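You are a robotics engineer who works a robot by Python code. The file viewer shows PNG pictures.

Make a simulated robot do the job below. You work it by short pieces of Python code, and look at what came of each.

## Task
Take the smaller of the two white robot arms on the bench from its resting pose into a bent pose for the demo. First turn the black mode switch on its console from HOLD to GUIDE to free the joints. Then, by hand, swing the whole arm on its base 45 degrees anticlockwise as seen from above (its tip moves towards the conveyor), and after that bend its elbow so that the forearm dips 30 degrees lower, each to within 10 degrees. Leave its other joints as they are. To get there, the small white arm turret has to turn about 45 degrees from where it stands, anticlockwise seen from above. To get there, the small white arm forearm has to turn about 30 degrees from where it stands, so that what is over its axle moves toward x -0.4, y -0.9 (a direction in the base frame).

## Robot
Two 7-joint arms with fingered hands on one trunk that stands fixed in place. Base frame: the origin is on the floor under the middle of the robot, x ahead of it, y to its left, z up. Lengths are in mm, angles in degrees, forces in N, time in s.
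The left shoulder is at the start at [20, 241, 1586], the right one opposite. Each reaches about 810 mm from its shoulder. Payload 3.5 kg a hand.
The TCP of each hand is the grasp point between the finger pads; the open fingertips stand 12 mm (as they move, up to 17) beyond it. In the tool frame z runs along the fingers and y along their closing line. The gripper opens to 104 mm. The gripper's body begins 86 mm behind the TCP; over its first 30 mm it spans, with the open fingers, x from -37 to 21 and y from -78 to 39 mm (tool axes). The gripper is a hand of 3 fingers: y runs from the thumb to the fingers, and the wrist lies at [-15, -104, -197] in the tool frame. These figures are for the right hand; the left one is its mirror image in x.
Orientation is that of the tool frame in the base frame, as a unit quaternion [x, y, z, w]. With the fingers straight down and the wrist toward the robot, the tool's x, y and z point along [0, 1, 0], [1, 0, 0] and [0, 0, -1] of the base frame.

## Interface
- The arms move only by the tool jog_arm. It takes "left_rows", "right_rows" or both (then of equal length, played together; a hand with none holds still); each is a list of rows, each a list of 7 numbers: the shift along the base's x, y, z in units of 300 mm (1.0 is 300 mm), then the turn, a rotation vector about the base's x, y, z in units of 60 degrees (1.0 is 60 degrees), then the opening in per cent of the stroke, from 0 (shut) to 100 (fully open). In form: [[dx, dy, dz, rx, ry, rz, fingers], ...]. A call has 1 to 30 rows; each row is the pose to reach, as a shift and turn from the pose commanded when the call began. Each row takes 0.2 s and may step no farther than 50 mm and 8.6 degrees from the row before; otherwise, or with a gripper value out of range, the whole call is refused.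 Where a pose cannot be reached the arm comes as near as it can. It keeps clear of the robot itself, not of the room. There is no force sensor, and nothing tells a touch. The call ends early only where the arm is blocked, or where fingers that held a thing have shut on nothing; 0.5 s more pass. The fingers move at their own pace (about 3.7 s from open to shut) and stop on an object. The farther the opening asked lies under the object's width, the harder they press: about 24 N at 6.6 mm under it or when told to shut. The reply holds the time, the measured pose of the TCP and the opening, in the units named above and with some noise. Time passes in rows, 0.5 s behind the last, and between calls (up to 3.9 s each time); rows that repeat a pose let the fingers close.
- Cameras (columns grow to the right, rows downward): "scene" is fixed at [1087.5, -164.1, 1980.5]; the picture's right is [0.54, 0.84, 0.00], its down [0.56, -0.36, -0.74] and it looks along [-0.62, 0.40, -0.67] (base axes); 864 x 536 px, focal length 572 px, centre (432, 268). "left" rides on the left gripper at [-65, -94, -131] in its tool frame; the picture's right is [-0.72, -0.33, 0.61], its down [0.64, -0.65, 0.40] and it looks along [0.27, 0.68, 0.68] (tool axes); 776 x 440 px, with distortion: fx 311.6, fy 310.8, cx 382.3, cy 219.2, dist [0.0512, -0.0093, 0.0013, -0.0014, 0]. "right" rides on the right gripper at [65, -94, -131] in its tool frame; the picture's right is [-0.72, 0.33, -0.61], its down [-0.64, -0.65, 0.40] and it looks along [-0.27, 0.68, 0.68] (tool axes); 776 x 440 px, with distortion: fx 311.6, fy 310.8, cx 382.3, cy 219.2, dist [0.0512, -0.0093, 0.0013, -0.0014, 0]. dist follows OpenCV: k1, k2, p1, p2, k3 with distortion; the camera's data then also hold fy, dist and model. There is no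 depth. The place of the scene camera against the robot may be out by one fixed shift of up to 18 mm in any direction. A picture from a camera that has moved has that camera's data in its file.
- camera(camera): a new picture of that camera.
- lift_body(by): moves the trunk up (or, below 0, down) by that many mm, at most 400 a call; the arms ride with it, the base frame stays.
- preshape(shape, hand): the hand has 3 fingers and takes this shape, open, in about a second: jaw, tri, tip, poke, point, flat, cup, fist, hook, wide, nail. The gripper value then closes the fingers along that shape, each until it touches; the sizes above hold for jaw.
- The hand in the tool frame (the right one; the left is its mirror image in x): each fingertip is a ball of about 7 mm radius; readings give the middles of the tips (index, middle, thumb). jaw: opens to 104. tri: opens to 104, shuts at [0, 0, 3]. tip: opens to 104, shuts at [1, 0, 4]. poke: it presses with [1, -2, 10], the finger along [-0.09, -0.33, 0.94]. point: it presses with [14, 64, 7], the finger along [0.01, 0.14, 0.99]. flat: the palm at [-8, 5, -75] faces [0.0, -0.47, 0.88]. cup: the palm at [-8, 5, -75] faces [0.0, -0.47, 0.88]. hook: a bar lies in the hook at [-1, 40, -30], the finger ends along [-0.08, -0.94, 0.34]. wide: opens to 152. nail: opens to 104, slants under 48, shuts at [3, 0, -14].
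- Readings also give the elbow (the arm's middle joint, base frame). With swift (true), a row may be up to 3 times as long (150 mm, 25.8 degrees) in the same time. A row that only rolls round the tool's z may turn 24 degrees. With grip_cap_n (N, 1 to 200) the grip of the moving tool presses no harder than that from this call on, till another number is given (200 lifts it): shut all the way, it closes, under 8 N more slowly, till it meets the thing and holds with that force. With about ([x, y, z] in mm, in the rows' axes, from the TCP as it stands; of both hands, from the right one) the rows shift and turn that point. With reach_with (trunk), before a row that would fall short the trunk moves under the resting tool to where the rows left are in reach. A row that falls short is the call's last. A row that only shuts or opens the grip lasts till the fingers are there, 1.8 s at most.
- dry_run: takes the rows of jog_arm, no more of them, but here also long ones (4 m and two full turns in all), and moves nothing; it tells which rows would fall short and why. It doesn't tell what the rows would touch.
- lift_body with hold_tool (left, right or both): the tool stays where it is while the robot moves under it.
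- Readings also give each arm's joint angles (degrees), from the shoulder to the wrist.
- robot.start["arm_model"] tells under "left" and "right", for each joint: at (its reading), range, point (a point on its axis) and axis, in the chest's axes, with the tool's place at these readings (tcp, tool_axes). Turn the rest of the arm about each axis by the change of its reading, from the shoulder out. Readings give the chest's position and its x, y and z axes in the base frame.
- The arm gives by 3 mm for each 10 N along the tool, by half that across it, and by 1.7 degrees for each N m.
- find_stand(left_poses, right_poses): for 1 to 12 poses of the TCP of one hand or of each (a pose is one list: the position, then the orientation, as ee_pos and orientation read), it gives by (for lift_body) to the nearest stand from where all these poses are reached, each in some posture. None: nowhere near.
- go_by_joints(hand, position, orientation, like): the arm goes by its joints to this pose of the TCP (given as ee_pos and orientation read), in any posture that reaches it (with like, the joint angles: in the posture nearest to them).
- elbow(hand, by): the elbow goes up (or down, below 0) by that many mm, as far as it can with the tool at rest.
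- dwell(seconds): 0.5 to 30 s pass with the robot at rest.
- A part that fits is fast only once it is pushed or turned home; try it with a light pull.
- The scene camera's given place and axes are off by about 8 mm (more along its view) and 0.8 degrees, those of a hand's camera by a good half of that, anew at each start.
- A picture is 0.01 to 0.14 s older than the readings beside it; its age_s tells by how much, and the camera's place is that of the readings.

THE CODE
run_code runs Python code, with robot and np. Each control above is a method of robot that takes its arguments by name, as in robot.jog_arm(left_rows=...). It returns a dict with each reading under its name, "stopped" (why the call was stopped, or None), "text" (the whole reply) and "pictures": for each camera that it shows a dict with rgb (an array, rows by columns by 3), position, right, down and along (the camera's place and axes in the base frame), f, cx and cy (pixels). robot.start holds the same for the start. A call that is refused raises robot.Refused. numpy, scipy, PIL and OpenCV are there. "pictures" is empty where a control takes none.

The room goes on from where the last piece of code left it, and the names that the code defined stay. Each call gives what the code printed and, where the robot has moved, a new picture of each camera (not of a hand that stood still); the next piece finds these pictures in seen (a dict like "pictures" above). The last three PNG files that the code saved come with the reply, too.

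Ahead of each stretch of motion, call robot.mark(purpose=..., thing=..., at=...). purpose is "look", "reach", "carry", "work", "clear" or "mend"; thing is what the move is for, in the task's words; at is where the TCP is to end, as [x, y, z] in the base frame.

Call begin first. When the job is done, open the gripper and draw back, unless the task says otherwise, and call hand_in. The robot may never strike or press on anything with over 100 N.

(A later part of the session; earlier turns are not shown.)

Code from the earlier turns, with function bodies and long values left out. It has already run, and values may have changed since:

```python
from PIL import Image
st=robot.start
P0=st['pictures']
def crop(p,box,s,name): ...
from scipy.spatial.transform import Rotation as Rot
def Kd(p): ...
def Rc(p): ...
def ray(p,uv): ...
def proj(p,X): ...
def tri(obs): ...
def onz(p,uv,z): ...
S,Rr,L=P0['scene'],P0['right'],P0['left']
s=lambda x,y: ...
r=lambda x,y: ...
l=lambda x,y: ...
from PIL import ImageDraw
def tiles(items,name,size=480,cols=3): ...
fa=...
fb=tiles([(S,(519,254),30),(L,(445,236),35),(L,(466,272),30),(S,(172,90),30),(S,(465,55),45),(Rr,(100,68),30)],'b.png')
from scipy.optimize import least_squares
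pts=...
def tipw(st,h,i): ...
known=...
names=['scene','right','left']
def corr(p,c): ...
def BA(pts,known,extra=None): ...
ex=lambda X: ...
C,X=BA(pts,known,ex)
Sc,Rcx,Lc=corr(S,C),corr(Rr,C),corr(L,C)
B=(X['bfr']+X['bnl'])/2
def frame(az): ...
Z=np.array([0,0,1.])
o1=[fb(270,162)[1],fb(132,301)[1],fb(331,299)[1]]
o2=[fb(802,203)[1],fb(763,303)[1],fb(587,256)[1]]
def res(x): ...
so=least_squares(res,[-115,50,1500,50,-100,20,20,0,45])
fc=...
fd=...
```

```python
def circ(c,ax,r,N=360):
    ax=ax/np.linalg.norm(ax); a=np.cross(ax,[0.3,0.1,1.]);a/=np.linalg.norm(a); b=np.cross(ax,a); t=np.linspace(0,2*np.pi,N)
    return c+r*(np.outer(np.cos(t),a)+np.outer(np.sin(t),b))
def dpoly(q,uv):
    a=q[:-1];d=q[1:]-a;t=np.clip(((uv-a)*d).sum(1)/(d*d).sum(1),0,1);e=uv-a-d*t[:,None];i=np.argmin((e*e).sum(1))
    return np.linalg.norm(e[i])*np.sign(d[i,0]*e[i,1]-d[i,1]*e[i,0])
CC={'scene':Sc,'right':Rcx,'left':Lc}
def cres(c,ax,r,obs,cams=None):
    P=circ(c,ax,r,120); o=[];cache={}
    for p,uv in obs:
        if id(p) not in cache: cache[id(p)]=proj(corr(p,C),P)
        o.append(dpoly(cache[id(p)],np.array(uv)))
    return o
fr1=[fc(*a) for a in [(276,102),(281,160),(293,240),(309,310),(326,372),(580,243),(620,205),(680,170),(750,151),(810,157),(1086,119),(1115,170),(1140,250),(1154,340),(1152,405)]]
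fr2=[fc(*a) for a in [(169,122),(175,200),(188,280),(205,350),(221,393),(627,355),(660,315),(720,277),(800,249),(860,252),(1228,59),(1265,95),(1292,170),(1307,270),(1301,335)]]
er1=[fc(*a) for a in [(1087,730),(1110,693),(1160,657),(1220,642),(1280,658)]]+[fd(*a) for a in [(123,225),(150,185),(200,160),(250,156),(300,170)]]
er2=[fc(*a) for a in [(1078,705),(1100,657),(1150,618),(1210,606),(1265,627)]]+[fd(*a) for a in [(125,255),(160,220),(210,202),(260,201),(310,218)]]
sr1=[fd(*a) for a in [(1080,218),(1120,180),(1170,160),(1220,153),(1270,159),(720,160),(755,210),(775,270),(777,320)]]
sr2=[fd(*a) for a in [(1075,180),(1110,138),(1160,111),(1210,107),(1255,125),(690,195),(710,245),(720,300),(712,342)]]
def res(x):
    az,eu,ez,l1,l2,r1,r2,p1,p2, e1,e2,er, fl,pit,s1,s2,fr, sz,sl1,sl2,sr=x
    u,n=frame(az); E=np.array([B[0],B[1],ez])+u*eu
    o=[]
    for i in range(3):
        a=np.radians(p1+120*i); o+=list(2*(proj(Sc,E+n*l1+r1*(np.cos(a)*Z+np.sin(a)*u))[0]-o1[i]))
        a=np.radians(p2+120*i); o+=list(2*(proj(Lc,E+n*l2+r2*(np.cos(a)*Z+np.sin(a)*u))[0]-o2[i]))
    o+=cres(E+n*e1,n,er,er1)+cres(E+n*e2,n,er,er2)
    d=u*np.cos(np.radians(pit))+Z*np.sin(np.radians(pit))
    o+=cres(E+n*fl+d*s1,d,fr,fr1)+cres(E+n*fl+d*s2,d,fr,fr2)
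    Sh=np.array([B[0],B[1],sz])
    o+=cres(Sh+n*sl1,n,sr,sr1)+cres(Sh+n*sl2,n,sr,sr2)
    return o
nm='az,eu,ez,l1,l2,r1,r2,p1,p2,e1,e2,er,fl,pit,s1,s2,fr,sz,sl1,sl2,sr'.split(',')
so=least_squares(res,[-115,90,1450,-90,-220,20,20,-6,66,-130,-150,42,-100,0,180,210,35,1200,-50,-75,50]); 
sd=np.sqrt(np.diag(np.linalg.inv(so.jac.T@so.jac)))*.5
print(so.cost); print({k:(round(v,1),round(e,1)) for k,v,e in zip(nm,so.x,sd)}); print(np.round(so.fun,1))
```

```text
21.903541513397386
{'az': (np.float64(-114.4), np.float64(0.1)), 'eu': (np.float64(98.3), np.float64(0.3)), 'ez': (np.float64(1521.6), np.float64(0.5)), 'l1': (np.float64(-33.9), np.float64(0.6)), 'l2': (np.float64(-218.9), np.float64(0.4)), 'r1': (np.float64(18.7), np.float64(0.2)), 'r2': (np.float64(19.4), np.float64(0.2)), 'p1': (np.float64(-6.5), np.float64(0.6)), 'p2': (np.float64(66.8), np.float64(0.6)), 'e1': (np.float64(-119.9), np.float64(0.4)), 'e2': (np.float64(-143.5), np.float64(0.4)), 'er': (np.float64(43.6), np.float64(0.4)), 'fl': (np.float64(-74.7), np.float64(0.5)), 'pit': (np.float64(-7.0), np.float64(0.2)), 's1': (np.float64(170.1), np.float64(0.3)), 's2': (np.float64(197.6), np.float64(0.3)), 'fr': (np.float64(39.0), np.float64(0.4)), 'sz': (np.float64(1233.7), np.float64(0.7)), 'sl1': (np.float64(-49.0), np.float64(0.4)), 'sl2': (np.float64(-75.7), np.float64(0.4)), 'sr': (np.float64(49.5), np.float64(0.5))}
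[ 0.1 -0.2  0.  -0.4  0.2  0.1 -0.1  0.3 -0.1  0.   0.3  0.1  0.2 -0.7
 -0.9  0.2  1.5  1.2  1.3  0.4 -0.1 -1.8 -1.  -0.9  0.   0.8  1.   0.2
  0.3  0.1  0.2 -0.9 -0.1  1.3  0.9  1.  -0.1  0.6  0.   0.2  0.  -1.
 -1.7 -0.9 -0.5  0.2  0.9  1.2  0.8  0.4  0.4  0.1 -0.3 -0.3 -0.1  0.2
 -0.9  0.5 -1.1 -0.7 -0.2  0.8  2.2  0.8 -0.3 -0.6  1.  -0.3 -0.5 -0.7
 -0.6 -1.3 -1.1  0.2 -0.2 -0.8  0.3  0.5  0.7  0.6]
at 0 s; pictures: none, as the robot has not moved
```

```python
M=dict(zip(nm,so.x))
def oncons(o):
    p,uv=o; a,v=ray(corr(p,C),uv); nn=np.cross(X['cnr']-X['cnl'],X['cfl']-X['cnl']); return a+v*((X['cnl']-a)@nn)/(v@nn)
for k,o in [('guide',s(760,297)),('hold',s(720,348)),('run',s(657,357)),('guide',r(315,254)),('hold',r(386,270)),('run',r(419,324)),('guide',l(372,635)),('hold',l(407,577)),('run',l(498,557))]:
    d=oncons(o)-X['knob']; print(k,d.round(1),np.degrees(np.arctan2(d[1],d[0])).round(1))
R0=Rot.from_matrix(np.array([[0,1,0],[1,0,0],[0,0,-1.]]).T)
Rz=lambda a:Rot.from_euler('z',a,degrees=True)
Ry=lambda a:Rot.from_euler('y',a,degrees=True)
Rx=lambda a:Rot.from_euler('x',a,degrees=True)
for x in (780,800,820,840,880):
  for z in (1450,1200):
    q=(Ry(-62)*R0).as_quat()
    try:
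        o=robot.find_stand(right_poses=[[x,-230,z]+list(q)]); print(x,z,o['text'])
    except Exception as e: print(x,z,e)
fe=tiles([(S,(355,482),16),(Rr,(215,268),14),(L,(685,236),16)],'a.png')
```

```text
guide [28.1 20.9  0.9] 36.6
hold [37.9 -1.   1.6] -1.5
run [ 28.  -22.1   0.9] -38.3
guide [25.  21.7  0.7] 40.9
hold [34.6 -0.2  1.3] -0.4
run [ 25.4 -21.8   0.7] -40.7
guide [25.5 22.9  0.7] 41.9
hold [35.1  1.3  1.4] 2.2
run [ 25.4 -20.2   0.7] -38.4
780 1450 by: -100.0
780 1200 by: -500.0
800 1450 by: -200.0
800 1200 by: -500.0
820 1450 by: None
820 1200 by: -600.0
840 1450 by: None
840 1200 by: -600.0
880 1450 by: None
880 1200 by: -600.0
at 0 s; pictures: scene, a.png
```

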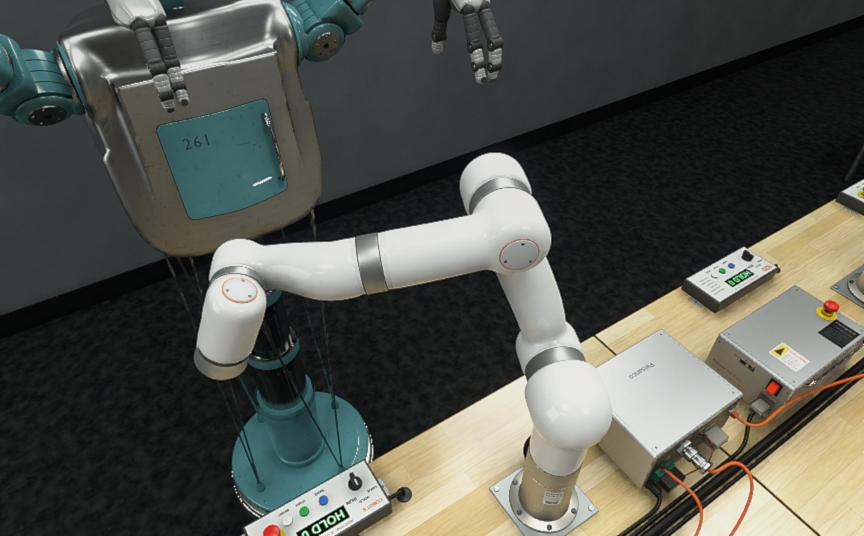

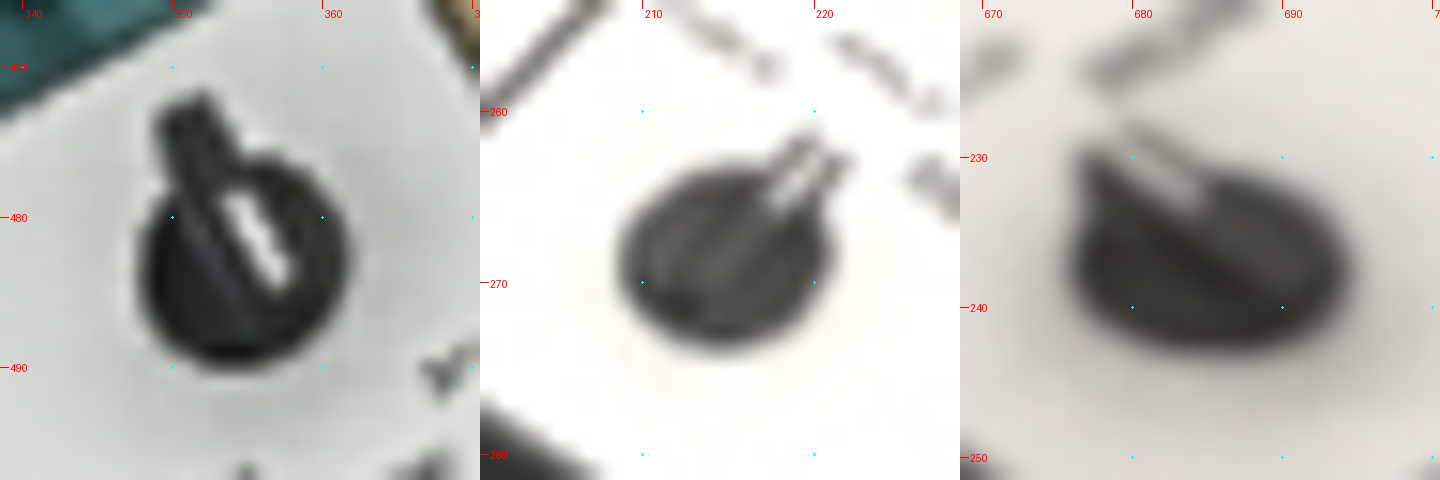

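```python
def tric(obs): return tri([(corr(p,C),uv) for p,uv in obs])
print('bar front top',tric([fe(288,295),fe(832,143),fe(1100,132)]))
print('line inner',tric([fe(230,195),fe(772,207),fe(1200,205)]))
print('bar rear top',tric([fe(178,100),fe(700,275)]))
print('disc',tric([fe(243,262),fe(725,258),fe(1208,260)]))
AM=st['arm_model']
def fk(h,q):
    m=AM[h]; T=np.eye(4); pts=[]
    for i in range(7):
        p=np.array(m['point'][i]);a=np.array(m['axis'][i]);a=a/np.linalg.norm(a)
        pts.append(T[:3,:3]@p+T[:3,3])
        R=Rot.from_rotvec(a*np.radians(q[i]-m['at'][i])).as_matrix(); A=np.eye(4);A[:3,:3]=R;A[:3,3]=p-R@p; T=T@A
    return T[:3,:3]@m['tcp']+T[:3,3], T[:3,:3]@np.array(m['tool_axes']).T, np.array(pts)
from scipy.optimize import minimize
for h in ('right',):
    sh=np.array(AM[h]['point'][1])
    for tp in ([0,0,0],[0,59,3],[14,64,7],[0,106,-19]):
        def f(q):
            p,R,_=fk(h,q); return -np.linalg.norm(p+R@tp-sh)
        o=minimize(f,AM[h]['at'],bounds=AM[h]['range']); print(tp,o.fun,o.x.round(0))
for z in (1500,1450,1400,1350,1300):
  out=[]
  for x in (800,810,820,840,860,900):
    best=None
    for a in (62,75,90,100):
        o=robot.find_stand(right_poses=[[x,-230,z]+list((Ry(-a)*R0).as_quat())])
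        if o['by'] is not None: best=(a,o['by']);break
    out.append((x,best))
  print(z,out)
```

```text
bar front top (array([582.6, -17.9, 974. ]), [[-0.2, 0.0], [0.2, -0.1], [-0.2, 0.2]])
line inner (array([568.6, -17.7, 976.3]), [[0.3, 0.0], [-0.1, 0.1], [0.1, -0.2]])
bar rear top (array([554.6, -17.4, 978.1]), [[0.4, -0.1], [0.2, 0.2]])
disc (array([567.2, -17.7, 956.9]), [[0.0, 0.0], [0.2, -0.1], [0.1, 0.2]])
[0, 0, 0] -806.6450210191591 [ 142.   31.  -88.   11. -164.   15.  -14.]
[0, 59, 3] -841.8499917357052 [ 142.   31.  -87.   11. -157.    9.  -88.]
[14, 64, 7] -849.2663367375101 [ 142.   31.  -88.   11. -151.   11.  -87.]
[0, 106, -19] -859.1269404543831 [ 149.   22.  -72.   11.  -20.    7. -157.]
1500 [(800, None), (810, None), (820, None), (840, None), (860, None), (900, None)]
1450 [(800, (62, -200.0)), (810, None), (820, None), (840, None), (860, None), (900, None)]
1400 [(800, (62, -200.0)), (810, (62, -300.0)), (820, None), (840, None), (860, None), (900, None)]
1350 [(800, (62, -300.0)), (810, (62, -300.0)), (820, (62, -400.0)), (840, None), (860, None), (900, None)]
1300 [(800, (62, -400.0)), (810, (62, -400.0)), (820, (62, -400.0)), (840, (75, -500.0)), (860, None), (900, None)]
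at 0 s; pictures: scene
```

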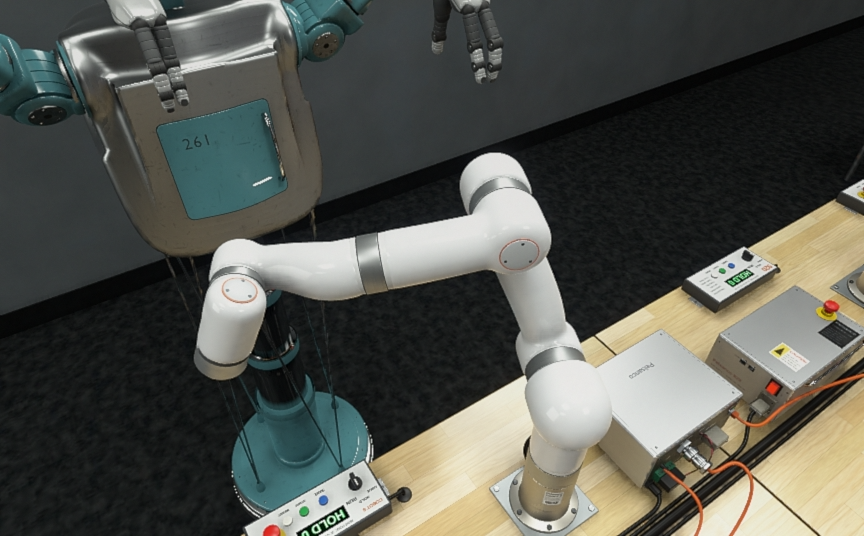

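```python
u,n=frame(M['az']); E=np.array([B[0],B[1],M['ez']])+u*M['eu']
wr1=[fa(*a) for a in [(30,655),(100,610),(200,587),(300,595),(400,645)]]+[fc(*a) for a in [(750,662),(790,690),(815,740),(822,790)]]
wr2=[fa(*a) for a in [(40,605),(120,550),(220,528),(320,540),(400,590)]]+[fc(*a) for a in [(725,670),(765,700),(790,745),(799,800)]]
o3=[fa(1164,640)[1],fa(1246,797)[1],fa(1130,757)[1]]
def res(x):
    ws,pit,l3,r3,p3,a1,a2,wr=x
    d=u*np.cos(np.radians(pit))+Z*np.sin(np.radians(pit)); W=E+d*ws;o=[]
    for i in range(3):
        a=np.radians(p3+120*i); o+=list(2*(proj(Rcx,W+n*l3+r3*(np.cos(a)*Z+np.sin(a)*u))[0]-o3[i]))
    return o+cres(W+n*a1,n,wr,wr1)+cres(W+n*a2,n,wr,wr2)
so=least_squares(res,[330,-7,-150,15,-30,-65,-80,35]);print(so.x.round(1),so.cost)
Wm=so.x
def AP(sv,lat,up=0,sw=0,dip=0):
    u,n=frame(M['az']+sw); E=np.array([B[0],B[1],M['ez']])+u*M['eu']; a=np.radians(M['pit']-dip)
    d=u*np.cos(a)+Z*np.sin(a); w=-u*np.sin(a)+Z*np.cos(a)
    return E+d*sv+n*lat+w*up
# silhouettes of the tapered part
sil={'S_top':[fd(*a) for a in [(100,620),(200,613),(300,607),(380,603),(455,590)]],
'S_bot':[fd(*a) for a in [(150,797),(200,806),(260,825),(320,839),(400,843),(470,830)]],
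'R_l':[fd(*a) for a in [(570,580),(605,640),(627,700),(642,780),(665,870),(688,940)]],
'R_r':[fd(*a) for a in [(785,510),(822,570),(840,640),(848,720),(848,800),(852,840)]]}
d0=(AP(1,0)-AP(0,0)); w0=AP(0,0,1)-AP(0,0)
for sv in (215,230,245,260,275,290):
    def res(x):
        c=AP(sv,x[0],x[1]); o=[]
        for k,v in sil.items():
            p=corr(v[0][0],C); uv=np.array([a[1] for a in v]); t=np.linspace(0,len(v)-1,80)
            uvi=np.c_[np.interp(t,range(len(v)),uv[:,0]),np.interp(t,range(len(v)),uv[:,1])]
            o.append(min(np.linalg.norm(np.cross(c-p['position'],ray(p,a)[1])) for a in uvi)-x[2])
        return o
    so=least_squares(res,[-90,0,33],diff_step=1e-3);print(sv,so.x.round(1),so.fun.round(1),AP(sv,so.x[0],0,45).round(),AP(sv,so.x[0],0,45,30).round())
cur={h:(np.array(st[h+'_ee_pos']),Rot.from_quat(st[h+'_orientation'])) for h in('left','right')}
def row(h,p,R,g):
    p0,Rr0=cur[h]; return list((np.array(p)-p0)/300)+list((R*Rr0.inv()).as_rotvec(degrees=True)/60)+[g]
for x in (790,800,810,815,820,825):
    o=robot.dry_run(right_rows=[row('right',[x,-240,1586],Ry(-62)*R0,100)]); print(x,o['text'])
```

```text
[ 357.9   -7.5 -146.8   15.5  -53.7  -68.8  -81.2   33.9] 1.023844135564549
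215 [-72.   -1.3  37.9] [ 0.3  0.3 -0.3 -0.3] [ 814.  -40. 1495.] [ 8.000e+02 -1.000e+00  1.392e+03]
230 [-73.5  -1.8  37.9] [ 0.4  0.3 -0.3 -0.4] [ 818.  -55. 1493.] [ 802.  -13. 1383.]
245 [-77.7  -1.7  36.9] [ 0.8  0.8 -0.7 -0.9] [ 819.  -70. 1492.] [ 803.  -26. 1374.]
260 [-83.8  -1.6  35.4] [ 0.4  0.4 -0.3 -0.4] [ 819.  -86. 1490.] [ 801.  -39. 1365.]
275 [-90.8  -1.7  33.4] [ 0.  0. -0. -0.] [ 818. -103. 1488.] [ 799.  -53. 1356.]
290 [-97.1  -1.7  31.4] [-0. -0.  0.  0.] [ 817. -119. 1486.] [ 797.  -66. 1347.]
790 right hand would fall short: row 1 (row 1: joint 5 at its end (1 is at the shoulder); short by 86.0 mm and 12.0 degrees; another posture of the arm reaches the last pose; with reach_with the robot looks for a place from which the rows are in reach)
right fingertips at the last pose, as now bent (base frame): [[819.0, -233.0, 1636.0], [821.0, -250.0, 1636.0], [764.0, -239.0, 1533.0]]
800 right hand would fall short: row 1 (row 1: joint 5 at its end (1 is at the shoulder); short by 95.0 mm and 12.0 degrees; another posture of the arm reaches the last pose; with reach_with the robot looks for a place from which the rows are in reach)
right fingertips at the last pose, as now bent (base frame): [[829.0, -233.0, 1636.0], [831.0, -250.0, 1636.0], [774.0, -239.0, 1533.0]]
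810 right hand would fall short: row 1 (row 1: joint 5 at its end (1 is at the shoulder); short by 93.0 mm and 12.0 degrees; another posture of the arm reaches the last pose; with reach_with the robot looks for a place from which the rows are in reach)
right fingertips at the last pose, as now bent (base frame): [[839.0, -233.0, 1636.0], [841.0, -250.0, 1636.0], [784.0, -239.0, 1533.0]]
815 right hand would fall short: row 1 (row 1: joint 5 at its end (1 is at the shoulder); short by 92.0 mm and 12.0 degrees; another posture of the arm reaches the last pose; with reach_with the robot looks for a place from which the rows are in reach)
right fingertips at the last pose, as now bent (base frame): [[844.0, -233.0, 1636.0], [846.0, -250.0, 1636.0], [789.0, -239.0, 1533.0]]
820 right hand would fall short: row 1 (row 1: joint 5 at its end (1 is at the shoulder); short by 92.0 mm and 12.0 degrees; another posture of the arm reaches the last pose; with reach_with the robot looks for a place from which the rows are in reach)
right fingertips at the last pose, as now bent (base frame): [[849.0, -233.0, 1636.0], [851.0, -250.0, 1636.0], [794.0, -239.0, 1533.0]]
825 right hand would fall short: row 1 (row 1: joint 5 at its end (1 is at the shoulder); short by 92.0 mm and 12.0 degrees; another posture of the arm reaches the last pose; with reach_with the robot looks for a place from which the rows are in reach)
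right fingertips at the last pose, as now bent (base frame): [[854.0, -233.0, 1636.0], [856.0, -250.0, 1636.0], [799.0, -239.0, 1533.0]]
at 0 s; pictures: scene
```

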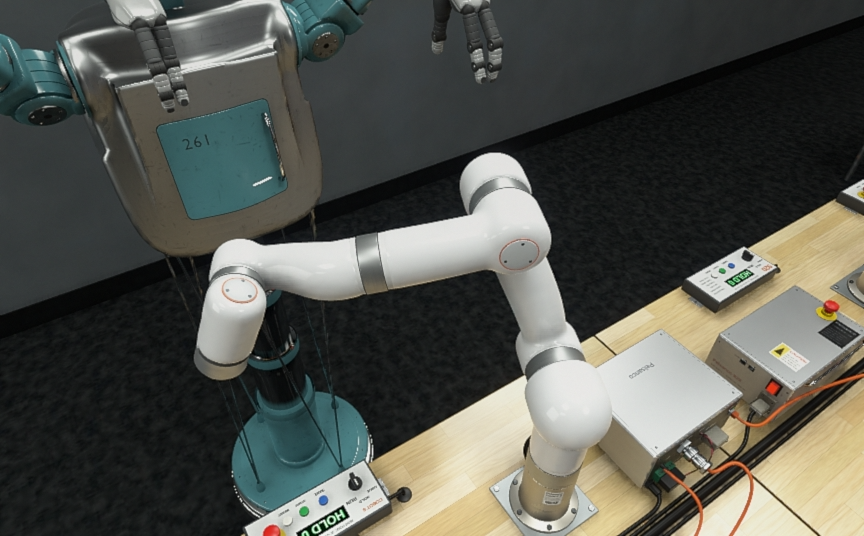

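```python
for by in (0,-100,-200,-300,-400,-500):
    out=[]
    for x in (780,790,795,800,805,810,820,830,840,860,880):
        o=robot.find_stand(right_poses=[[x,-240,1586+by]+list((Rz(-4)*Ry(-62)*R0).as_quat())]); out.append((x,o['by']))
    print(by,out)
for x in (760,780,790,800,810,815,820,825):
    o=robot.dry_run(left_rows=[row('left',[x,240,1586],Ry(-62)*R0,100)]); print(x,o['text'].split('\n')[0])
print(o.keys())
```

```text
0 [(780, 0.0), (790, 0.0), (795, 0.0), (800, None), (805, None), (810, None), (820, None), (830, None), (840, None), (860, None), (880, None)]
-100 [(780, -100.0), (790, -100.0), (795, -100.0), (800, -100.0), (805, None), (810, None), (820, None), (830, None), (840, None), (860, None), (880, None)]
-200 [(780, -300.0), (790, -300.0), (795, -300.0), (800, -300.0), (805, -300.0), (810, -300.0), (820, None), (830, None), (840, None), (860, None), (880, None)]
-300 [(780, -400.0), (790, -400.0), (795, -400.0), (800, -400.0), (805, -400.0), (810, -400.0), (820, -400.0), (830, -400.0), (840, -500.0), (860, None), (880, None)]
-400 [(780, -500.0), (790, -600.0), (795, -600.0), (800, -600.0), (805, -600.0), (810, -600.0), (820, -600.0), (830, -600.0), (840, -600.0), (860, -600.0), (880, -600.0)]
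-500 [(780, -500.0), (790, -500.0), (795, -500.0), (800, -500.0), (805, -600.0), (810, -600.0), (820, -600.0), (830, -600.0), (840, -600.0), (860, -600.0), (880, -600.0)]
760 left hand would fall short: row 1 (row 1: joint 1, 2 at its end (1 is at the shoulder); short by 28.0 mm and 5.0 degrees; another posture of the arm reaches the last pose; with reach_with the robot looks for a place from which the rows are in reach)
780 left hand would fall short: row 1 (row 1: joint 1, 2 at its end (1 is at the shoulder); short by 45.0 mm and 8.0 degrees; another posture of the arm reaches the last pose; with reach_with the robot looks for a place from which the rows are in reach)
790 left hand would fall short: row 1 (row 1: joint 1, 2 at its end (1 is at the shoulder); short by 53.0 mm and 9.0 degrees; another posture of the arm reaches the last pose; with reach_with the robot looks for a place from which the rows are in reach)
800 left hand would fall short: row 1 (row 1: joint 1, 2 at its end (1 is at the shoulder); short by 63.0 mm and 10.0 degrees; another posture of the arm reaches the last pose; with reach_with the robot looks for a place from which the rows are in reach)
810 left hand would fall short: row 1 (row 1: joint 1, 2 at its end (1 is at the shoulder); short by 72.0 mm and 12.0 degrees; another posture of the arm reaches the last pose; with reach_with the robot looks for a place from which the rows are in reach)
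815 left hand would fall short: row 1 (row 1: joint 1, 2 at its end (1 is at the shoulder); short by 77.0 mm and 12.0 degrees; another posture of the arm reaches the last pose; with reach_with the robot looks for a place from which the rows are in reach)
820 left hand would fall short: row 1 (row 1: joint 1, 2 at its end (1 is at the shoulder); short by 82.0 mm and 13.0 degrees; another posture of the arm reaches the last pose; with reach_with the robot looks for a place from which the rows are in reach)
825 left hand would fall short: row 1 (row 1: joint 1, 2 at its end (1 is at the shoulder); short by 87.0 mm and 14.0 degrees; another posture of the arm reaches the last pose; with reach_with the robot looks for a place from which the rows are in reach)
dict_keys(['stopped', 'text', 'left hand would fall short', 'left fingertips at the last pose, as now bent (base frame)', 'pictures'])
at 0 s; pictures: scene
```

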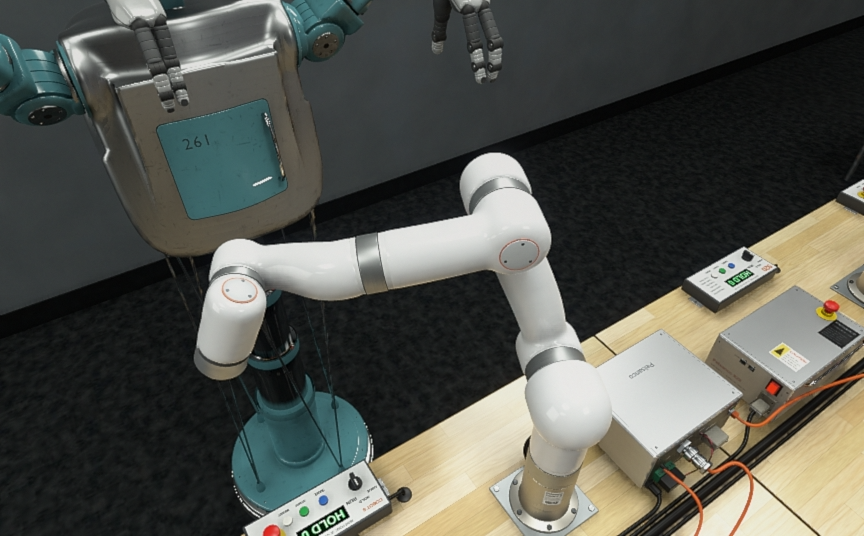

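```python
def ik(h,p,R,q0,ch=np.array([.5,.2,1586.5]),cR=np.eye(3),w=.02):
    lo,hi=np.array(AM[h]['range']).T; q0=np.clip(q0,lo+.1,hi-.1)
    pl=cR.T@(np.array(p)-ch); Rl=cR.T@R.as_matrix()
    def f(q):
        pp,RR,_=fk(h,q); return np.r_[pp-pl,3*Rot.from_matrix(RR@Rl.T).as_rotvec(degrees=True),w*(q-q0)]
    o=least_squares(f,q0,bounds=(lo,hi)); return o.x,np.linalg.norm(o.fun[:6])
def caps(sw=0,dip=0):
    u,n=frame(M['az']+sw); Sh=np.array([B[0],B[1],M['sz']]); A=lambda s_,l_,up=0:AP(s_,l_,up,sw,dip)
    return [(B,Sh,52),(Sh,Sh-n*140,52),(Sh-n*130,A(0,-175),48),(A(0,-75),A(0,-180),47),(A(0,-75),A(230,-75),39),(A(230,-75),A(358,-112),36),(A(358,-116),A(358,-35),36),(A(358,-31,10),A(358,-31,-100),36)]
def segd(P,a,b):
    t=np.clip((P-a)@(b-a)/((b-a)@(b-a)),0,1); return np.linalg.norm(P-a-np.outer(t,b-a),axis=1)
def handsph(h,p,R,g=59):
    m=1 if h=='right' else -1
    H=np.array([[0,g,3,18],[0,-g,2,10],[0,g,-35,22],[0,-g+5,-40,16],[0,30,-75,30],[0,-25,-85,32],[-8,-20,-115,45],[-12,-65,-160,42],[65,-94,-131,30]],float);H[:,0]*=m
    return np.c_[p+H[:,:3]@R.T,H[:,3]]
def sph(h,q,ch,cR=np.eye(3)):
    p,R,J=fk(h,q); o=[handsph(h,p,R)]
    for a,b,r_ in ((1,3,55),(3,5,48)):
        o.append([list(J[a]+(J[b]-J[a])*t)+[r_] for t in np.linspace(0,1,6)])
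    o=np.vstack(o); o[:,:3]=o[:,:3]@cR.T+ch; return o
def clear(Sx,sw=0,dip=0): return min((segd(Sx[:,:3],a,b)-Sx[:,3]-r_).min() for a,b,r_ in caps(sw,dip))
ch0=np.array([.5,.2,1586.5]); ch1=np.array([15,0,1386.5])
K=np.array([567.5,-17.7,973])
Rk=Ry(-20)*Rz(-90)*R0
rng=np.random.default_rng(0)
def sols(h,p,R,ch,N=25):
    lo,hi=np.array(AM[h]['range']).T; out=[]
    for i in range(N):
        q,e=ik(h,p,R,rng.uniform(lo,hi),ch,w=.005)
        if e<1: out.append(q)
    for q in sorted(out,key=lambda q:(q[5]>0,q[2])): print(q.round(),(fk(h,q)[2][3]+ch).round(),round(clear(sph(h,q,ch))))
sols('left',K,Rk,ch1);print()
sols('left',K,Rz(42)*Rk,ch1);print()
Rp=Ry(-62)*R0
sols('right',AP(358,-175)-Rp.apply([0,59,3]),Rp,ch1)
```

```text
[  86.   -4. -147.   50. -164.  -19. -115.] [ 332.  206. 1340.] 174
[  86.   -4. -147.   50. -164.  -19. -115.] [ 332.  206. 1340.] 174
[  86.   -4. -147.   50. -164.  -19. -115.] [ 332.  206. 1340.] 174
[  86.   -4. -147.   50. -164.  -19. -115.] [ 332.  206. 1340.] 174
[  86.   -4. -147.   50. -164.  -19. -115.] [ 332.  206. 1340.] 174
[ 51.   3. -53.  50.  65. -51. -71.] [ 279.  232. 1207.] 188
[ 47.   0. -44.  50.  57. -55. -74.] [ 271.  221. 1197.] 188
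[ 45.  -3. -34.  50.  49. -59. -77.] [ 262.  206. 1189.] 188
[ 41. -10. -17.  50.  35. -64. -84.] [ 250.  178. 1183.] 188
[ 40. -15.  -7.  50.  27. -67. -89.] [ 245.  160. 1183.] 188
[  86.   -4. -147.   50.   16.   19.   65.] [ 332.  205. 1340.] 174
[  84.   -1. -141.   50.    0.   19.   75.] [ 332.  215. 1333.] 173
[  72.    7. -106.   50.  -65.   28.  109.] [ 320.  248. 1284.] 175
[  40.  -21.    7.   50. -164.   69.   85.] [ 240.  136. 1189.] 188

[  90.   -9. -147.   63.   48.  -22.   71.] [ 330.  176. 1361.] 190
[  81.   -0. -126.   63.   45.  -32.   50.] [ 330.  215. 1323.] 191
[  78.    2. -119.   63.   43.  -35.   44.] [ 327.  225. 1309.] 191
[ 55.   5. -76.  63.  26. -49.  13.] [ 286.  238. 1216.] 191
[  90.   -9. -147.   63. -132.   22. -109.] [ 330.  176. 1361.] 191
[  86.   -5. -137.   63. -133.   26. -120.] [ 332.  196. 1345.] 189
at 0 s; pictures: none, as the robot has not moved
```

```python
TIP=np.array([-2.5,58.5,3.7])
for a,azh in ((85,5),(85,-5),(75,10)):
    Rp=Rz(azh)*Ry(-a)*R0; print(a,azh)
    sols('right',AP(358,-175)-Rp.apply(TIP),Rp,ch1,30)
Rp=Rz(5)*Ry(-62)*R0; print('end')
sols('right',AP(358,-154,0,45)-Rp.apply(TIP),Rp,ch1,30)
print('left pre, trunk high')
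sols('left',K+[-90,60,330],Rk,ch0,30)
```

```text
85 5
[ 59.  27. -78. 144. -54. -92.  65.] [ 279. -354. 1248.] 7
[ 34.  17. -57. 144. -58. -69.  50.] [ 213. -308. 1151.] 7
[ 21.   8. -47. 144. -57. -55.  40.] [ 162. -260. 1112.] 7
[  2. -14. -36. 144. -42. -31.  11.] [  69. -151. 1099.] 7
[ -1. -19. -34. 144. -35. -28.   2.] [  53. -129. 1105.] 7
[ -3. -22. -33. 144. -30. -25.  -6.] [  43. -115. 1111.] 7
[  58.   27.  -77.  144.  125.   91. -116.] [ 277. -352. 1242.] 7
[  46.   23.  -67.  144.  123.   80. -123.] [ 248. -336. 1194.] 7
[  44.   23.  -65.  144.  123.   79. -123.] [ 245. -333. 1189.] 7
[  40.   21.  -62.  144.  123.   76. -126.] [ 234. -325. 1174.] 7
[  29.   14.  -53.  144.  122.   64. -134.] [ 193. -290. 1133.] 7
[  19.    6.  -46.  144.  124.   52. -142.] [ 152. -249. 1107.] 7
[  18.    4.  -45.  144.  124.   51. -143.] [ 147. -244. 1105.] 7
[  11.   -3.  -41.  144.  127.   43. -152.] [ 115. -208. 1096.] 7
[   7.   -7.  -38.  144.  131.   38. -158.] [  96. -185. 1095.] 7
[ -4. -22. -33. 144. 152.  25. 172.] [  41. -111. 1113.] 7
[ -4. -22. -33. 144. 152.  25. 172.] [  41. -111. 1113.] 7
85 -5
[  76.   20.  -92.  139.  -53. -115.   66.] [ 320. -315. 1315.] 6
[ 36.  10. -62. 139. -68. -77.  45.] [ 222. -269. 1149.] 6
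[ 33.   9. -60. 139. -69. -75.  44.] [ 213. -263. 1143.] 6
[ 17.  -2. -50. 139. -71. -55.  36.] [ 142. -206. 1105.] 6
[ -3. -23. -40. 139. -67. -26.  19.] [  41. -106. 1115.] 6
[ -3. -23. -40. 139. -67. -26.  19.] [  41. -106. 1115.] 6
[  76.   20.  -92.  139.  127.  115. -114.] [ 320. -315. 1315.] 6
[  58.   18.  -78.  139.  119.  100. -124.] [ 289. -309. 1235.] 6
[  19.   -1.  -51.  139.  109.   57. -143.] [ 151. -214. 1108.] 6
75 10
end
[ 107.   32. -112.   72.   -9.  -35.  116.] [ 296. -379. 1455.] -18
[ 107.   32. -112.   72.   -9.  -35.  116.] [ 296. -379. 1454.] -18
[ 91.  34. -83.  72.  -7. -33.  91.] [ 301. -386. 1395.] -18
[ 88.  34. -77.  72.  -6. -33.  85.] [ 302. -384. 1382.] -18
[ 69.  24. -41.  72.   0. -32.  47.] [ 308. -346. 1307.] -18
[ 69.  24. -40.  72.   0. -32.  46.] [ 308. -344. 1306.] -18
[ 68.  22. -37.  72.   1. -32.  41.] [ 309. -337. 1299.] -18
[ 62.  10. -15.  72.   6. -32.  14.] [ 311. -284. 1269.] -18
[ 61. -11.  15.  72.  10. -36. -26.] [ 310. -192. 1269.] -18
[ 68. -23.  37.  72.  10. -38. -50.] [ 307. -139. 1300.] -18
[ 68. -23.  37.  72.  10. -38. -50.] [ 307. -139. 1300.] -18
left pre, trunk high
[ 116.   14. -147.   98. -154.   -5. -125.] [ 298.  297. 1693.] 66
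[ 116.   14. -147.   98. -154.   -5. -124.] [ 298.  297. 1693.] 66
[  84.   33. -100.   98.   83.  -36.  -31.] [ 287.  382. 1556.] 66
[ 72.  34. -84.  98.  77. -47. -34.] [ 276.  384. 1508.] 66
[ 58.  30. -64.  98.  69. -60. -39.] [ 259.  369. 1451.] 66
[ 35.   8. -26.  98.  46. -88. -57.] [ 214.  270. 1355.] 66
[ 80.  34. -94.  98. -99.  41. 148.] [ 283.  384. 1537.] 66
[  79.   34.  -92.   98. -100.   42.  148.] [ 282.  384. 1533.] 66
[  68.   33.  -78.   98. -105.   51.  145.] [ 272.  381. 1492.] 66
[  65.   32.  -74.   98. -107.   53.  144.] [ 269.  379. 1482.] 66
[  41.   17.  -37.   98. -125.   80.  130.] [ 230.  312. 1379.] 66
at 0 s; pictures: none, as the robot has not moved
```

```python
def jpath(h,q0,q1,ch,sw=0,dip=0):
    pa=fk(h,q0)[0];pb=fk(h,q1)[0]
    for t in np.linspace(0,1,11):
        q=q0+(q1-q0)*t; p,R,J=fk(h,q); print(round(t,1),(p+ch).round(),'el',(J[3]+ch).round(),'wr',(J[5]+ch).round(),'dev',round(segd(p[None],pa,pb)[0]),'clr',round(clear(sph(h,q,ch),sw,dip)))
ql0=np.array(st['left_joint angles']);qr0=np.array(st['right_joint angles'])
pL=K+[-65,15,300]
qL,e=ik('left',pL,Rk,np.array([55,20,-60,85,65,-58,-50.]),ch0);print(qL.round(),e); jpath('left',ql0,qL,ch0)
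print([round(clear(sph('left',qL,ch0+(ch1-ch0)*t))) for t in np.linspace(0,1,6)])
Rp0=Rz(-10)*Ry(-82)*R0
pR=np.array([400,-135,1680])-Rp0.apply(TIP)
for seed in ([35,15,-60,139,112,75,-135.],[35,15,-60,139,-68,-75,45.]):
    qR,e=ik('right',pR,Rp0,np.array(seed),ch0);print(qR.round(),e); jpath('right',qr0,qR,ch0)
    print([round(clear(sph('right',qR,ch0+(ch1-ch0)*t))) for t in np.linspace(0,1,6)])
```

```text
[ 55.  18. -61.  85.  63. -60. -44.] 0.0018290156788308442
0.0 [ 437.  290. 1658.] el [ 110.  457. 1779.] wr [ 333.  305. 1855.] dev 0 clr 88
0.1 [ 437.  389. 1640.] el [  78.  496. 1740.] wr [ 324.  400. 1833.] dev 101 clr 126
0.2 [ 429.  465. 1595.] el [  55.  524. 1689.] wr [ 314.  479. 1786.] dev 186 clr 171
0.3 [ 423.  507. 1527.] el [  46.  539. 1631.] wr [ 312.  532. 1719.] dev 254 clr 200
0.4 [ 427.  512. 1449.] el [  52.  542. 1571.] wr [ 323.  552. 1642.] dev 303 clr 190
0.5 [ 442.  478. 1373.] el [  73.  530. 1515.] wr [ 348.  538. 1567.] dev 322 clr 141
0.6 [ 465.  411. 1312.] el [ 106.  506. 1468.] wr [ 383.  491. 1504.] dev 306 clr 66
0.7 [ 488.  319. 1272.] el [ 147.  470. 1434.] wr [ 420.  415. 1462.] dev 257 clr 22
0.8 [ 506.  213. 1255.] el [ 191.  424. 1416.] wr [ 449.  318. 1444.] dev 184 clr 30
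0.9 [ 511.  103. 1257.] el [ 233.  371. 1415.] wr [ 460.  210. 1447.] dev 95 clr 44
1.0 [ 503.   -3. 1273.] el [ 268.  312. 1428.] wr [ 449.  102. 1463.] dev 0 clr 48
[48, 71, 91, 111, 136, 165]
[  39.   18.  -62.  144.  111.   88. -136.] 16.710848602606216
0.0 [ 335.  -89. 1680.] el [ 187. -371. 1804.] wr [ 230. -104. 1878.] dev 0 clr 163
0.1 [ 256.  -72. 1609.] el [ 224. -364. 1773.] wr [ 255.  -92. 1832.] dev 108 clr 149
0.2 [ 167.  -73. 1587.] el [ 256. -358. 1736.] wr [ 271.  -83. 1785.] dev 192 clr 208
0.3 [  96.  -89. 1612.] el [ 281. -352. 1694.] wr [ 278.  -76. 1741.] dev 249 clr 242
0.4 [  61. -114. 1666.] el [ 298. -346. 1647.] wr [ 278.  -71. 1699.] dev 276 clr 207
0.5 [  71. -141. 1728.] el [ 307. -339. 1597.] wr [ 272.  -69. 1660.] dev 273 clr 181
0.6 [ 122. -163. 1775.] el [ 306. -333. 1547.] wr [ 261.  -69. 1627.] dev 244 clr 163
0.7 [ 201. -175. 1790.] el [ 297. -327. 1497.] wr [ 246.  -71. 1598.] dev 194 clr 158
0.8 [ 286. -172. 1766.] el [ 278. -321. 1449.] wr [ 229.  -75. 1573.] dev 129 clr 165
0.9 [ 357. -155. 1705.] el [ 251. -315. 1405.] wr [ 211.  -81. 1553.] dev 70 clr 158
1.0 [ 397. -123. 1620.] el [ 217. -308. 1366.] wr [ 192.  -88. 1537.] dev 0 clr 78
[78, 53, 40, 45, 30, 16]
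[ 35.  15. -58. 144. -70. -83.  42.] 16.78725827303228
0.0 [ 335.  -89. 1680.] el [ 187. -371. 1804.] wr [ 230. -104. 1878.] dev 0 clr 163
0.1 [ 325.   -0. 1639.] el [ 226. -363. 1772.] wr [ 255.  -91. 1831.] dev 98 clr 147
0.2 [ 291.   75. 1624.] el [ 259. -356. 1733.] wr [ 271.  -81. 1784.] dev 178 clr 183
0.3 [ 250.  126. 1640.] el [ 284. -348. 1689.] wr [ 277.  -73. 1738.] dev 234 clr 210
0.4 [ 221.  148. 1679.] el [ 301. -341. 1639.] wr [ 277.  -68. 1696.] dev 263 clr 204
0.5 [ 216.  140. 1727.] el [ 309. -334. 1587.] wr [ 270.  -66. 1659.] dev 262 clr 176
0.6 [ 238.  107. 1766.] el [ 306. -326. 1534.] wr [ 259.  -66. 1625.] dev 235 clr 160
0.7 [ 282.   56. 1779.] el [ 294. -319. 1483.] wr [ 244.  -68. 1597.] dev 183 clr 157
0.8 [ 333.   -4. 1758.] el [ 272. -312. 1433.] wr [ 228.  -73. 1573.] dev 115 clr 144
0.9 [ 376.  -66. 1703.] el [ 241. -304. 1389.] wr [ 210.  -80. 1553.] dev 52 clr 148
1.0 [ 397. -123. 1620.] el [ 202. -297. 1351.] wr [ 192.  -88. 1537.] dev 0 clr 78
[78, 53, 40, 45, 30, 16]
at 0 s; pictures: none, as the robot has not moved
```

```python
def jstat(h,q0,q1,ch):
    qs=[q0+(q1-q0)*t for t in np.linspace(0,1,15)]
    P=np.array([fk(h,q)[0] for q in qs])
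    return dict(dev=round(segd(P,P[0],P[-1]).max()),sink=round(min(P[0,2],P[-1,2])-P[:,2].min()),len=round(np.linalg.norm(np.diff(P,axis=0),axis=1).sum()),clr=round(min(clear(sph(h,q,ch)) for q in qs)))
for p in ([400,200,1330],[400,300,1350],[380,330,1420],[430,100,1300]):
  for yaw in (0,-30,-60,-90):
    for seed in ([50,55,-70,100,90,-50,0.],[20,40,-30,100,60,-80,-20.]):
        R=Ry(-20)*Rz(yaw)*R0
        q,e=ik('left',p,R,np.array(seed),ch0)
        if e<1: print(p,yaw,q.round(),jstat('left',ql0,q,ch0))
o=robot.dry_run(left_rows=[row('left',[380,300,1450],Ry(-5)*Rz(-20)*R0,100),row('left',[400,200,1330],Ry(-15)*Rz(-50)*R0,100),row('left',pL,Rk,100)]);print(o['text'])
for tp in ([400,-60,1760],[380,0,1760],[370,20,1720]):
  for azh,a in ((-10,82),(15,82),(30,75),(30,90)):
    for seed in ([50,20,-60,135,-68,-75,45.],[80,30,-80,130,-68,-75,45.]):
        R=Rz(azh)*Ry(-a)*R0
        q,e=ik('right',np.array(tp)-R.apply(TIP),R,np.array(seed),ch0)
        if e<1: print(tp,azh,a,q.round(),jstat('right',qr0,q,ch0))
```

```text
[400, 200, 1330] 0 [ 29.  53. -52. 143.   4. -85.  68.] {'dev': 256, 'sink': 18, 'len': 680, 'clr': 88}
[400, 200, 1330] 0 [  1.  17. -15. 143.  -3. -85.  22.] {'dev': 251, 'sink': 46, 'len': 696, 'clr': 88}
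[400, 200, 1330] -30 [ 32.  66. -51. 139.  23. -57.  42.] {'dev': 224, 'sink': 2, 'len': 614, 'clr': 76}
[400, 200, 1330] -30 [  3.  32. -10. 139.  28. -75.   2.] {'dev': 216, 'sink': 19, 'len': 613, 'clr': 88}
[400, 200, 1330] -60 [ 49.  71. -63. 131.  56. -41.  -1.] {'dev': 204, 'sink': 0, 'len': 582, 'clr': 72}
[400, 200, 1330] -60 [ 13.  47. -15. 131.  57. -68. -22.] {'dev': 195, 'sink': 3, 'len': 568, 'clr': 88}
[400, 200, 1330] -90 [ 57.  66. -65. 120.  88. -52. -49.] {'dev': 198, 'sink': 0, 'len': 574, 'clr': 88}
[400, 200, 1330] -90 [ 26.  46. -21. 120.  76. -79. -53.] {'dev': 205, 'sink': 0, 'len': 586, 'clr': 88}
[400, 300, 1350] 0 [ 41.  83. -62. 142.  14. -60.  80.] {'dev': 199, 'sink': 0, 'len': 546, 'clr': 87}
[400, 300, 1350] 0 [ -3.  23.  10. 142.  20. -82.  12.] {'dev': 165, 'sink': 7, 'len': 510, 'clr': 87}
[400, 300, 1350] -30 [ 50.  90. -69. 135.  35. -32.  40.] {'dev': 188, 'sink': 0, 'len': 524, 'clr': 82}
[400, 300, 1350] -30 [ -4.  37.  14. 135.  50. -73. -12.] {'dev': 141, 'sink': 0, 'len': 458, 'clr': 87}
[400, 300, 1350] -60 [ 53.  87. -65. 124.  90. -31. -34.] {'dev': 154, 'sink': 0, 'len': 468, 'clr': 88}
[400, 300, 1350] -60 [  3.  48.  10. 124.  74. -74. -41.] {'dev': 141, 'sink': 0, 'len': 452, 'clr': 88}
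[400, 300, 1350] -90 [ 53.  78. -57. 113. 108. -56. -72.] {'dev': 163, 'sink': 0, 'len': 484, 'clr': 88}
[400, 300, 1350] -90 [ 18.  53.  -3. 113.  88. -86. -68.] {'dev': 164, 'sink': 0, 'len': 490, 'clr': 88}
[380, 330, 1420] -30 [ 64. 101. -69. 138.  64. -32.  20.] {'dev': 147, 'sink': 0, 'len': 415, 'clr': 88}
[380, 330, 1420] -30 [  3.  39.  26. 138.  62. -88. -11.] {'dev': 111, 'sink': 0, 'len': 365, 'clr': 88}
[380, 330, 1420] -60 [ 63.  96. -64. 126. 107. -40. -43.] {'dev': 129, 'sink': 0, 'len': 383, 'clr': 88}
[380, 330, 1420] -60 [  9.  48.  22. 126.  82. -90. -39.] {'dev': 118, 'sink': 0, 'len': 373, 'clr': 88}
[380, 330, 1420] -90 [ 60.  86. -54. 114. 117. -64. -73.] {'dev': 142, 'sink': 0, 'len': 407, 'clr': 88}
[380, 330, 1420] -90 [ 23.  55.   7. 114.  95. -97. -64.] {'dev': 139, 'sink': 0, 'len': 408, 'clr': 88}
[430, 100, 1300] 0 [ 36.  31. -64. 128.  -6. -92.  68.] {'dev': 335, 'sink': 49, 'len': 884, 'clr': 82}
[430, 100, 1300] 0 [  9.   9. -34. 128. -20. -83.  32.] {'dev': 349, 'sink': 84, 'len': 923, 'clr': 88}
[430, 100, 1300] -30 [ 36.  40. -59. 129.  11. -70.  40.] {'dev': 298, 'sink': 24, 'len': 810, 'clr': 63}
[430, 100, 1300] -30 [ 13.  19. -30. 129.   9. -75.   7.] {'dev': 307, 'sink': 52, 'len': 832, 'clr': 88}
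[430, 100, 1300] -60 [ 49.  47. -66. 123.  40. -53.   8.] {'dev': 265, 'sink': 3, 'len': 752, 'clr': 50}
[430, 100, 1300] -60 [ 23.  30. -32. 123.  38. -71. -17.] {'dev': 276, 'sink': 24, 'len': 769, 'clr': 83}
[430, 100, 1300] -90 [ 62.  46. -74. 112.  73. -51. -35.] {'dev': 245, 'sink': 0, 'len': 723, 'clr': 54}
[430, 100, 1300] -90 [ 35.  31. -37. 112.  61. -77. -46.] {'dev': 268, 'sink': 12, 'len': 759, 'clr': 88}
left hand would fall short: row 3 (row 3: joint 1, 2 at its end (1 is at the shoulder); short by 123.0 mm and 21.0 degrees; another posture of the arm reaches the last pose; with reach_with the robot looks for a place from which the rows are in reach)
left fingertips at the last pose, as now bent (base frame): [[498.0, -61.0, 1268.0], [514.0, -62.0, 1273.0], [503.0, 56.0, 1271.0]]
[400, -60, 1760] -10 82 [ 54.  -3. -58. 138. -59. -94.  27.] {'dev': 328, 'sink': 41, 'len': 853, 'clr': 132}
[400, -60, 1760] -10 82 [  67.    4.  -66.  138.  -52. -108.   36.] {'dev': 316, 'sink': 31, 'len': 812, 'clr': 138}
[380, 0, 1760] -10 82 [ 53. -14. -64. 129. -68. -94.  26.] {'dev': 297, 'sink': 47, 'len': 836, 'clr': 110}
[380, 0, 1760] -10 82 [  67.   -8.  -70.  129.  -60. -109.   34.] {'dev': 287, 'sink': 33, 'len': 806, 'clr': 108}
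[370, 20, 1720] -10 82 [ 46. -14. -71. 126. -75. -93.  31.] {'dev': 269, 'sink': 42, 'len': 784, 'clr': 116}
[370, 20, 1720] -10 82 [  61.  -10.  -77.  126.  -67. -108.   37.] {'dev': 264, 'sink': 24, 'len': 763, 'clr': 110}
[370, 20, 1720] 15 82 [ 48.   3. -65. 144. -48. -83.  42.] {'dev': 252, 'sink': 43, 'len': 718, 'clr': 146}
[370, 20, 1720] 15 82 [ 62.   8. -73. 144. -44. -95.  53.] {'dev': 239, 'sink': 30, 'len': 676, 'clr': 150}
[370, 20, 1720] 30 90 [ 47.  20. -62. 144. -45. -60.  64.] {'dev': 198, 'sink': 40, 'len': 558, 'clr': 142}
[370, 20, 1720] 30 90 [ 63.  25. -75. 144. -46. -72.  77.] {'dev': 177, 'sink': 29, 'len': 505, 'clr': 144}
at 0 s; pictures: scene
```

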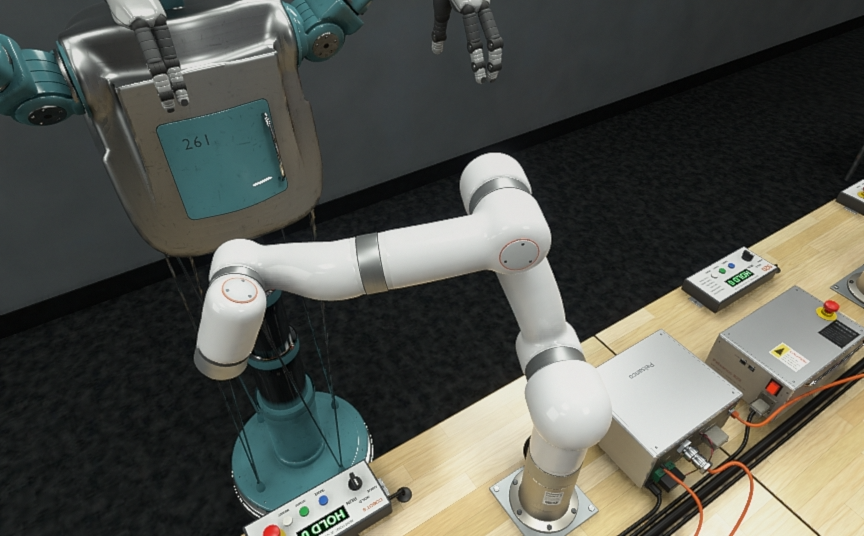

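```python
def test(off,a0,a1,az0,az1,ad0,ad1,azd,sv=275,lat=-91,rad=33):
    rows=[]
    for t in np.linspace(0,1,7):
        R=Rz(az0+(az1-az0)*t)*Ry(-(a0+(a1-a0)*t))*R0
        rows.append(row('right',AP(358,-154,0,46*t)-R.apply(TIP)+off,R,100))
    for t in np.linspace(0,1,6):
        R=Rot.from_rotvec(frame(M['az']+45)[1]*np.radians(7+30*t))*Rz(azd)*Ry(-(ad0+(ad1-ad0)*t))*R0
        rows.append(row('right',AP(sv,lat,rad+7,45,-3+35*t)-R.apply(TIP)+off,R,100))
    print((a0,a1,az0,az1,ad0,ad1,azd,sv),robot.dry_run(right_rows=rows)['text'].split('\n')[0])
for off in ([-15,0,200],[-10,0,160]):
    print(off)
    test(off,20,45,-10,0,52,42,8)
    test(off,20,40,-10,0,50,45,5)
    test(off,25,50,-15,-5,55,50,2)
    test(off,20,45,-10,0,50,40,0,358,-105,34)
```

```text
[-15, 0, 200]
(20, 45, -10, 0, 52, 42, 8, 275) every row is in reach
(20, 40, -10, 0, 50, 45, 5, 275) every row is in reach
(25, 50, -15, -5, 55, 50, 2, 275) every row is in reach
(20, 45, -10, 0, 50, 40, 0, 358) every row is in reach
[-10, 0, 160]
(20, 45, -10, 0, 52, 42, 8, 275) every row is in reach
(20, 40, -10, 0, 50, 45, 5, 275) every row is in reach
(25, 50, -15, -5, 55, 50, 2, 275) every row is in reach
(20, 45, -10, 0, 50, 40, 0, 358) every row is in reach
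at 0 s; pictures: scene
```

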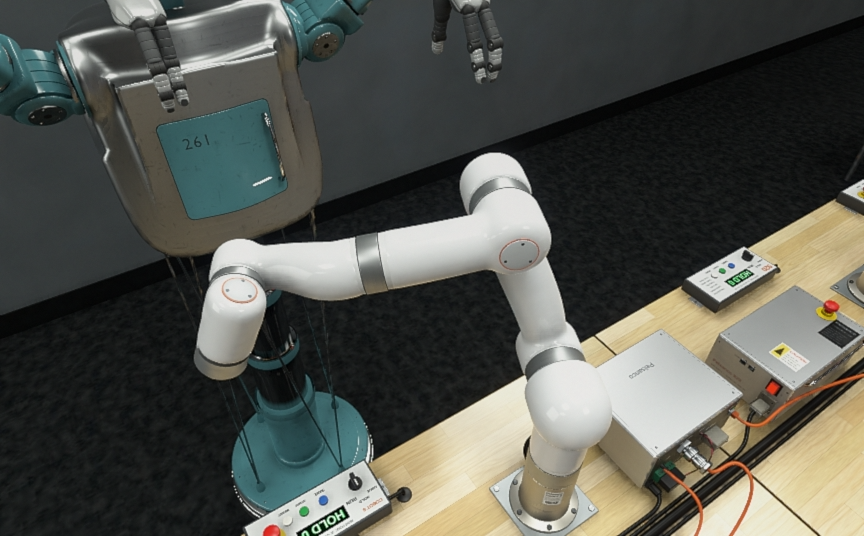

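```python
pa=np.array([400,270,1350.]);Ra=Ry(-20)*Rz(-72)*R0
qa,e=ik('left',pa,Ra,np.array([20,52,-10,122,78,-72,-45.]),ch0);print(qa.round(),e,jstat('left',ql0,qa,ch0))
robot.mark(purpose='reach',thing='black mode switch',at=pa.tolist())
o=robot.go_by_joints(hand='left',position=pa.tolist(),orientation=Ra.as_quat().tolist(),like=qa.tolist());print(o['text'])
if not o['stopped']:
    robot.mark(purpose='reach',thing='black mode switch',at=[410,270,1200])
    o=robot.lift_body(by=-150);print(o['text'])
```

```text
[ 12.  55.  -4. 123.  80. -71. -46.] 0.0033883859559608914 {'dev': 153, 'sink': 0, 'len': 471, 'clr': 88}
time: 2.8
left_ee_pos: [401.0, 268.8, 1350.7]
left_orientation: [0.973, 0.153, 0.173, 0.027]
left_opening: 103.6
left_shape: jaw
left_fingertips: [[-6.3, 57.9, 3.5], [10.8, 59.0, 3.4], [0.0, -58.9, 1.9]]
left_joint angles: [11.9, 56.0, -4.5, 122.7, 80.1, -70.2, -45.8]
left_elbow: [83.4, 490.6, 1424.2]
right_ee_pos: [335.6, -89.7, 1679.8]
right_orientation: [0.707, 0.707, 0.0, 0.0]
right_opening: 103.5
right_shape: jaw
right_fingertips: [[6.1, 57.7, 3.0], [-11.1, 59.1, 4.5], [0.1, -59.5, 1.6]]
right_joint angles: [142.1, 30.9, -87.5, 109.1, -74.4, 95.3, -100.8]
right_elbow: [188.7, -371.6, 1804.1]
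trunk travel left (down, up): [-680.0, 74.0]
chest position: [0.5, 0.1, 1586.5]
chest axes: [[1.0, 0.0, -0.0013], [0.0, 1.0, 0.0], [0.0013, 0.0, 1.0]]
time: 5.2
left_ee_pos: [399.7, 269.7, 1201.7]
left_orientation: [0.973, 0.154, 0.172, 0.028]
left_opening: 103.6
left_shape: jaw
left_fingertips: [[-6.3, 57.9, 3.5], [10.8, 59.0, 3.4], [0.0, -58.9, 1.9]]
left_joint angles: [13.7, 65.8, -11.2, 123.9, 84.3, -60.0, -43.8]
left_elbow: [82.0, 515.1, 1321.0]
right_ee_pos: [333.7, -88.7, 1530.4]
right_orientation: [0.707, 0.707, 0.0, 0.0]
right_opening: 103.5
right_shape: jaw
right_fingertips: [[6.1, 57.7, 3.0], [-11.1, 59.1, 4.5], [0.1, -59.5, 1.6]]
right_joint angles: [125.2, 27.1, -65.3, 109.6, -84.2, 112.8, -96.8]
right_elbow: [253.7, -357.6, 1602.6]
trunk travel left (down, up): [-530.0, 224.0]
chest position: [5.7, 0.7, 1436.2]
chest axes: [[0.9999, 0.0, -0.0153], [0.0, 1.0, 0.0001], [0.0153, -0.0001, 0.9999]]
at 5 s; pictures: scene, right, left
```

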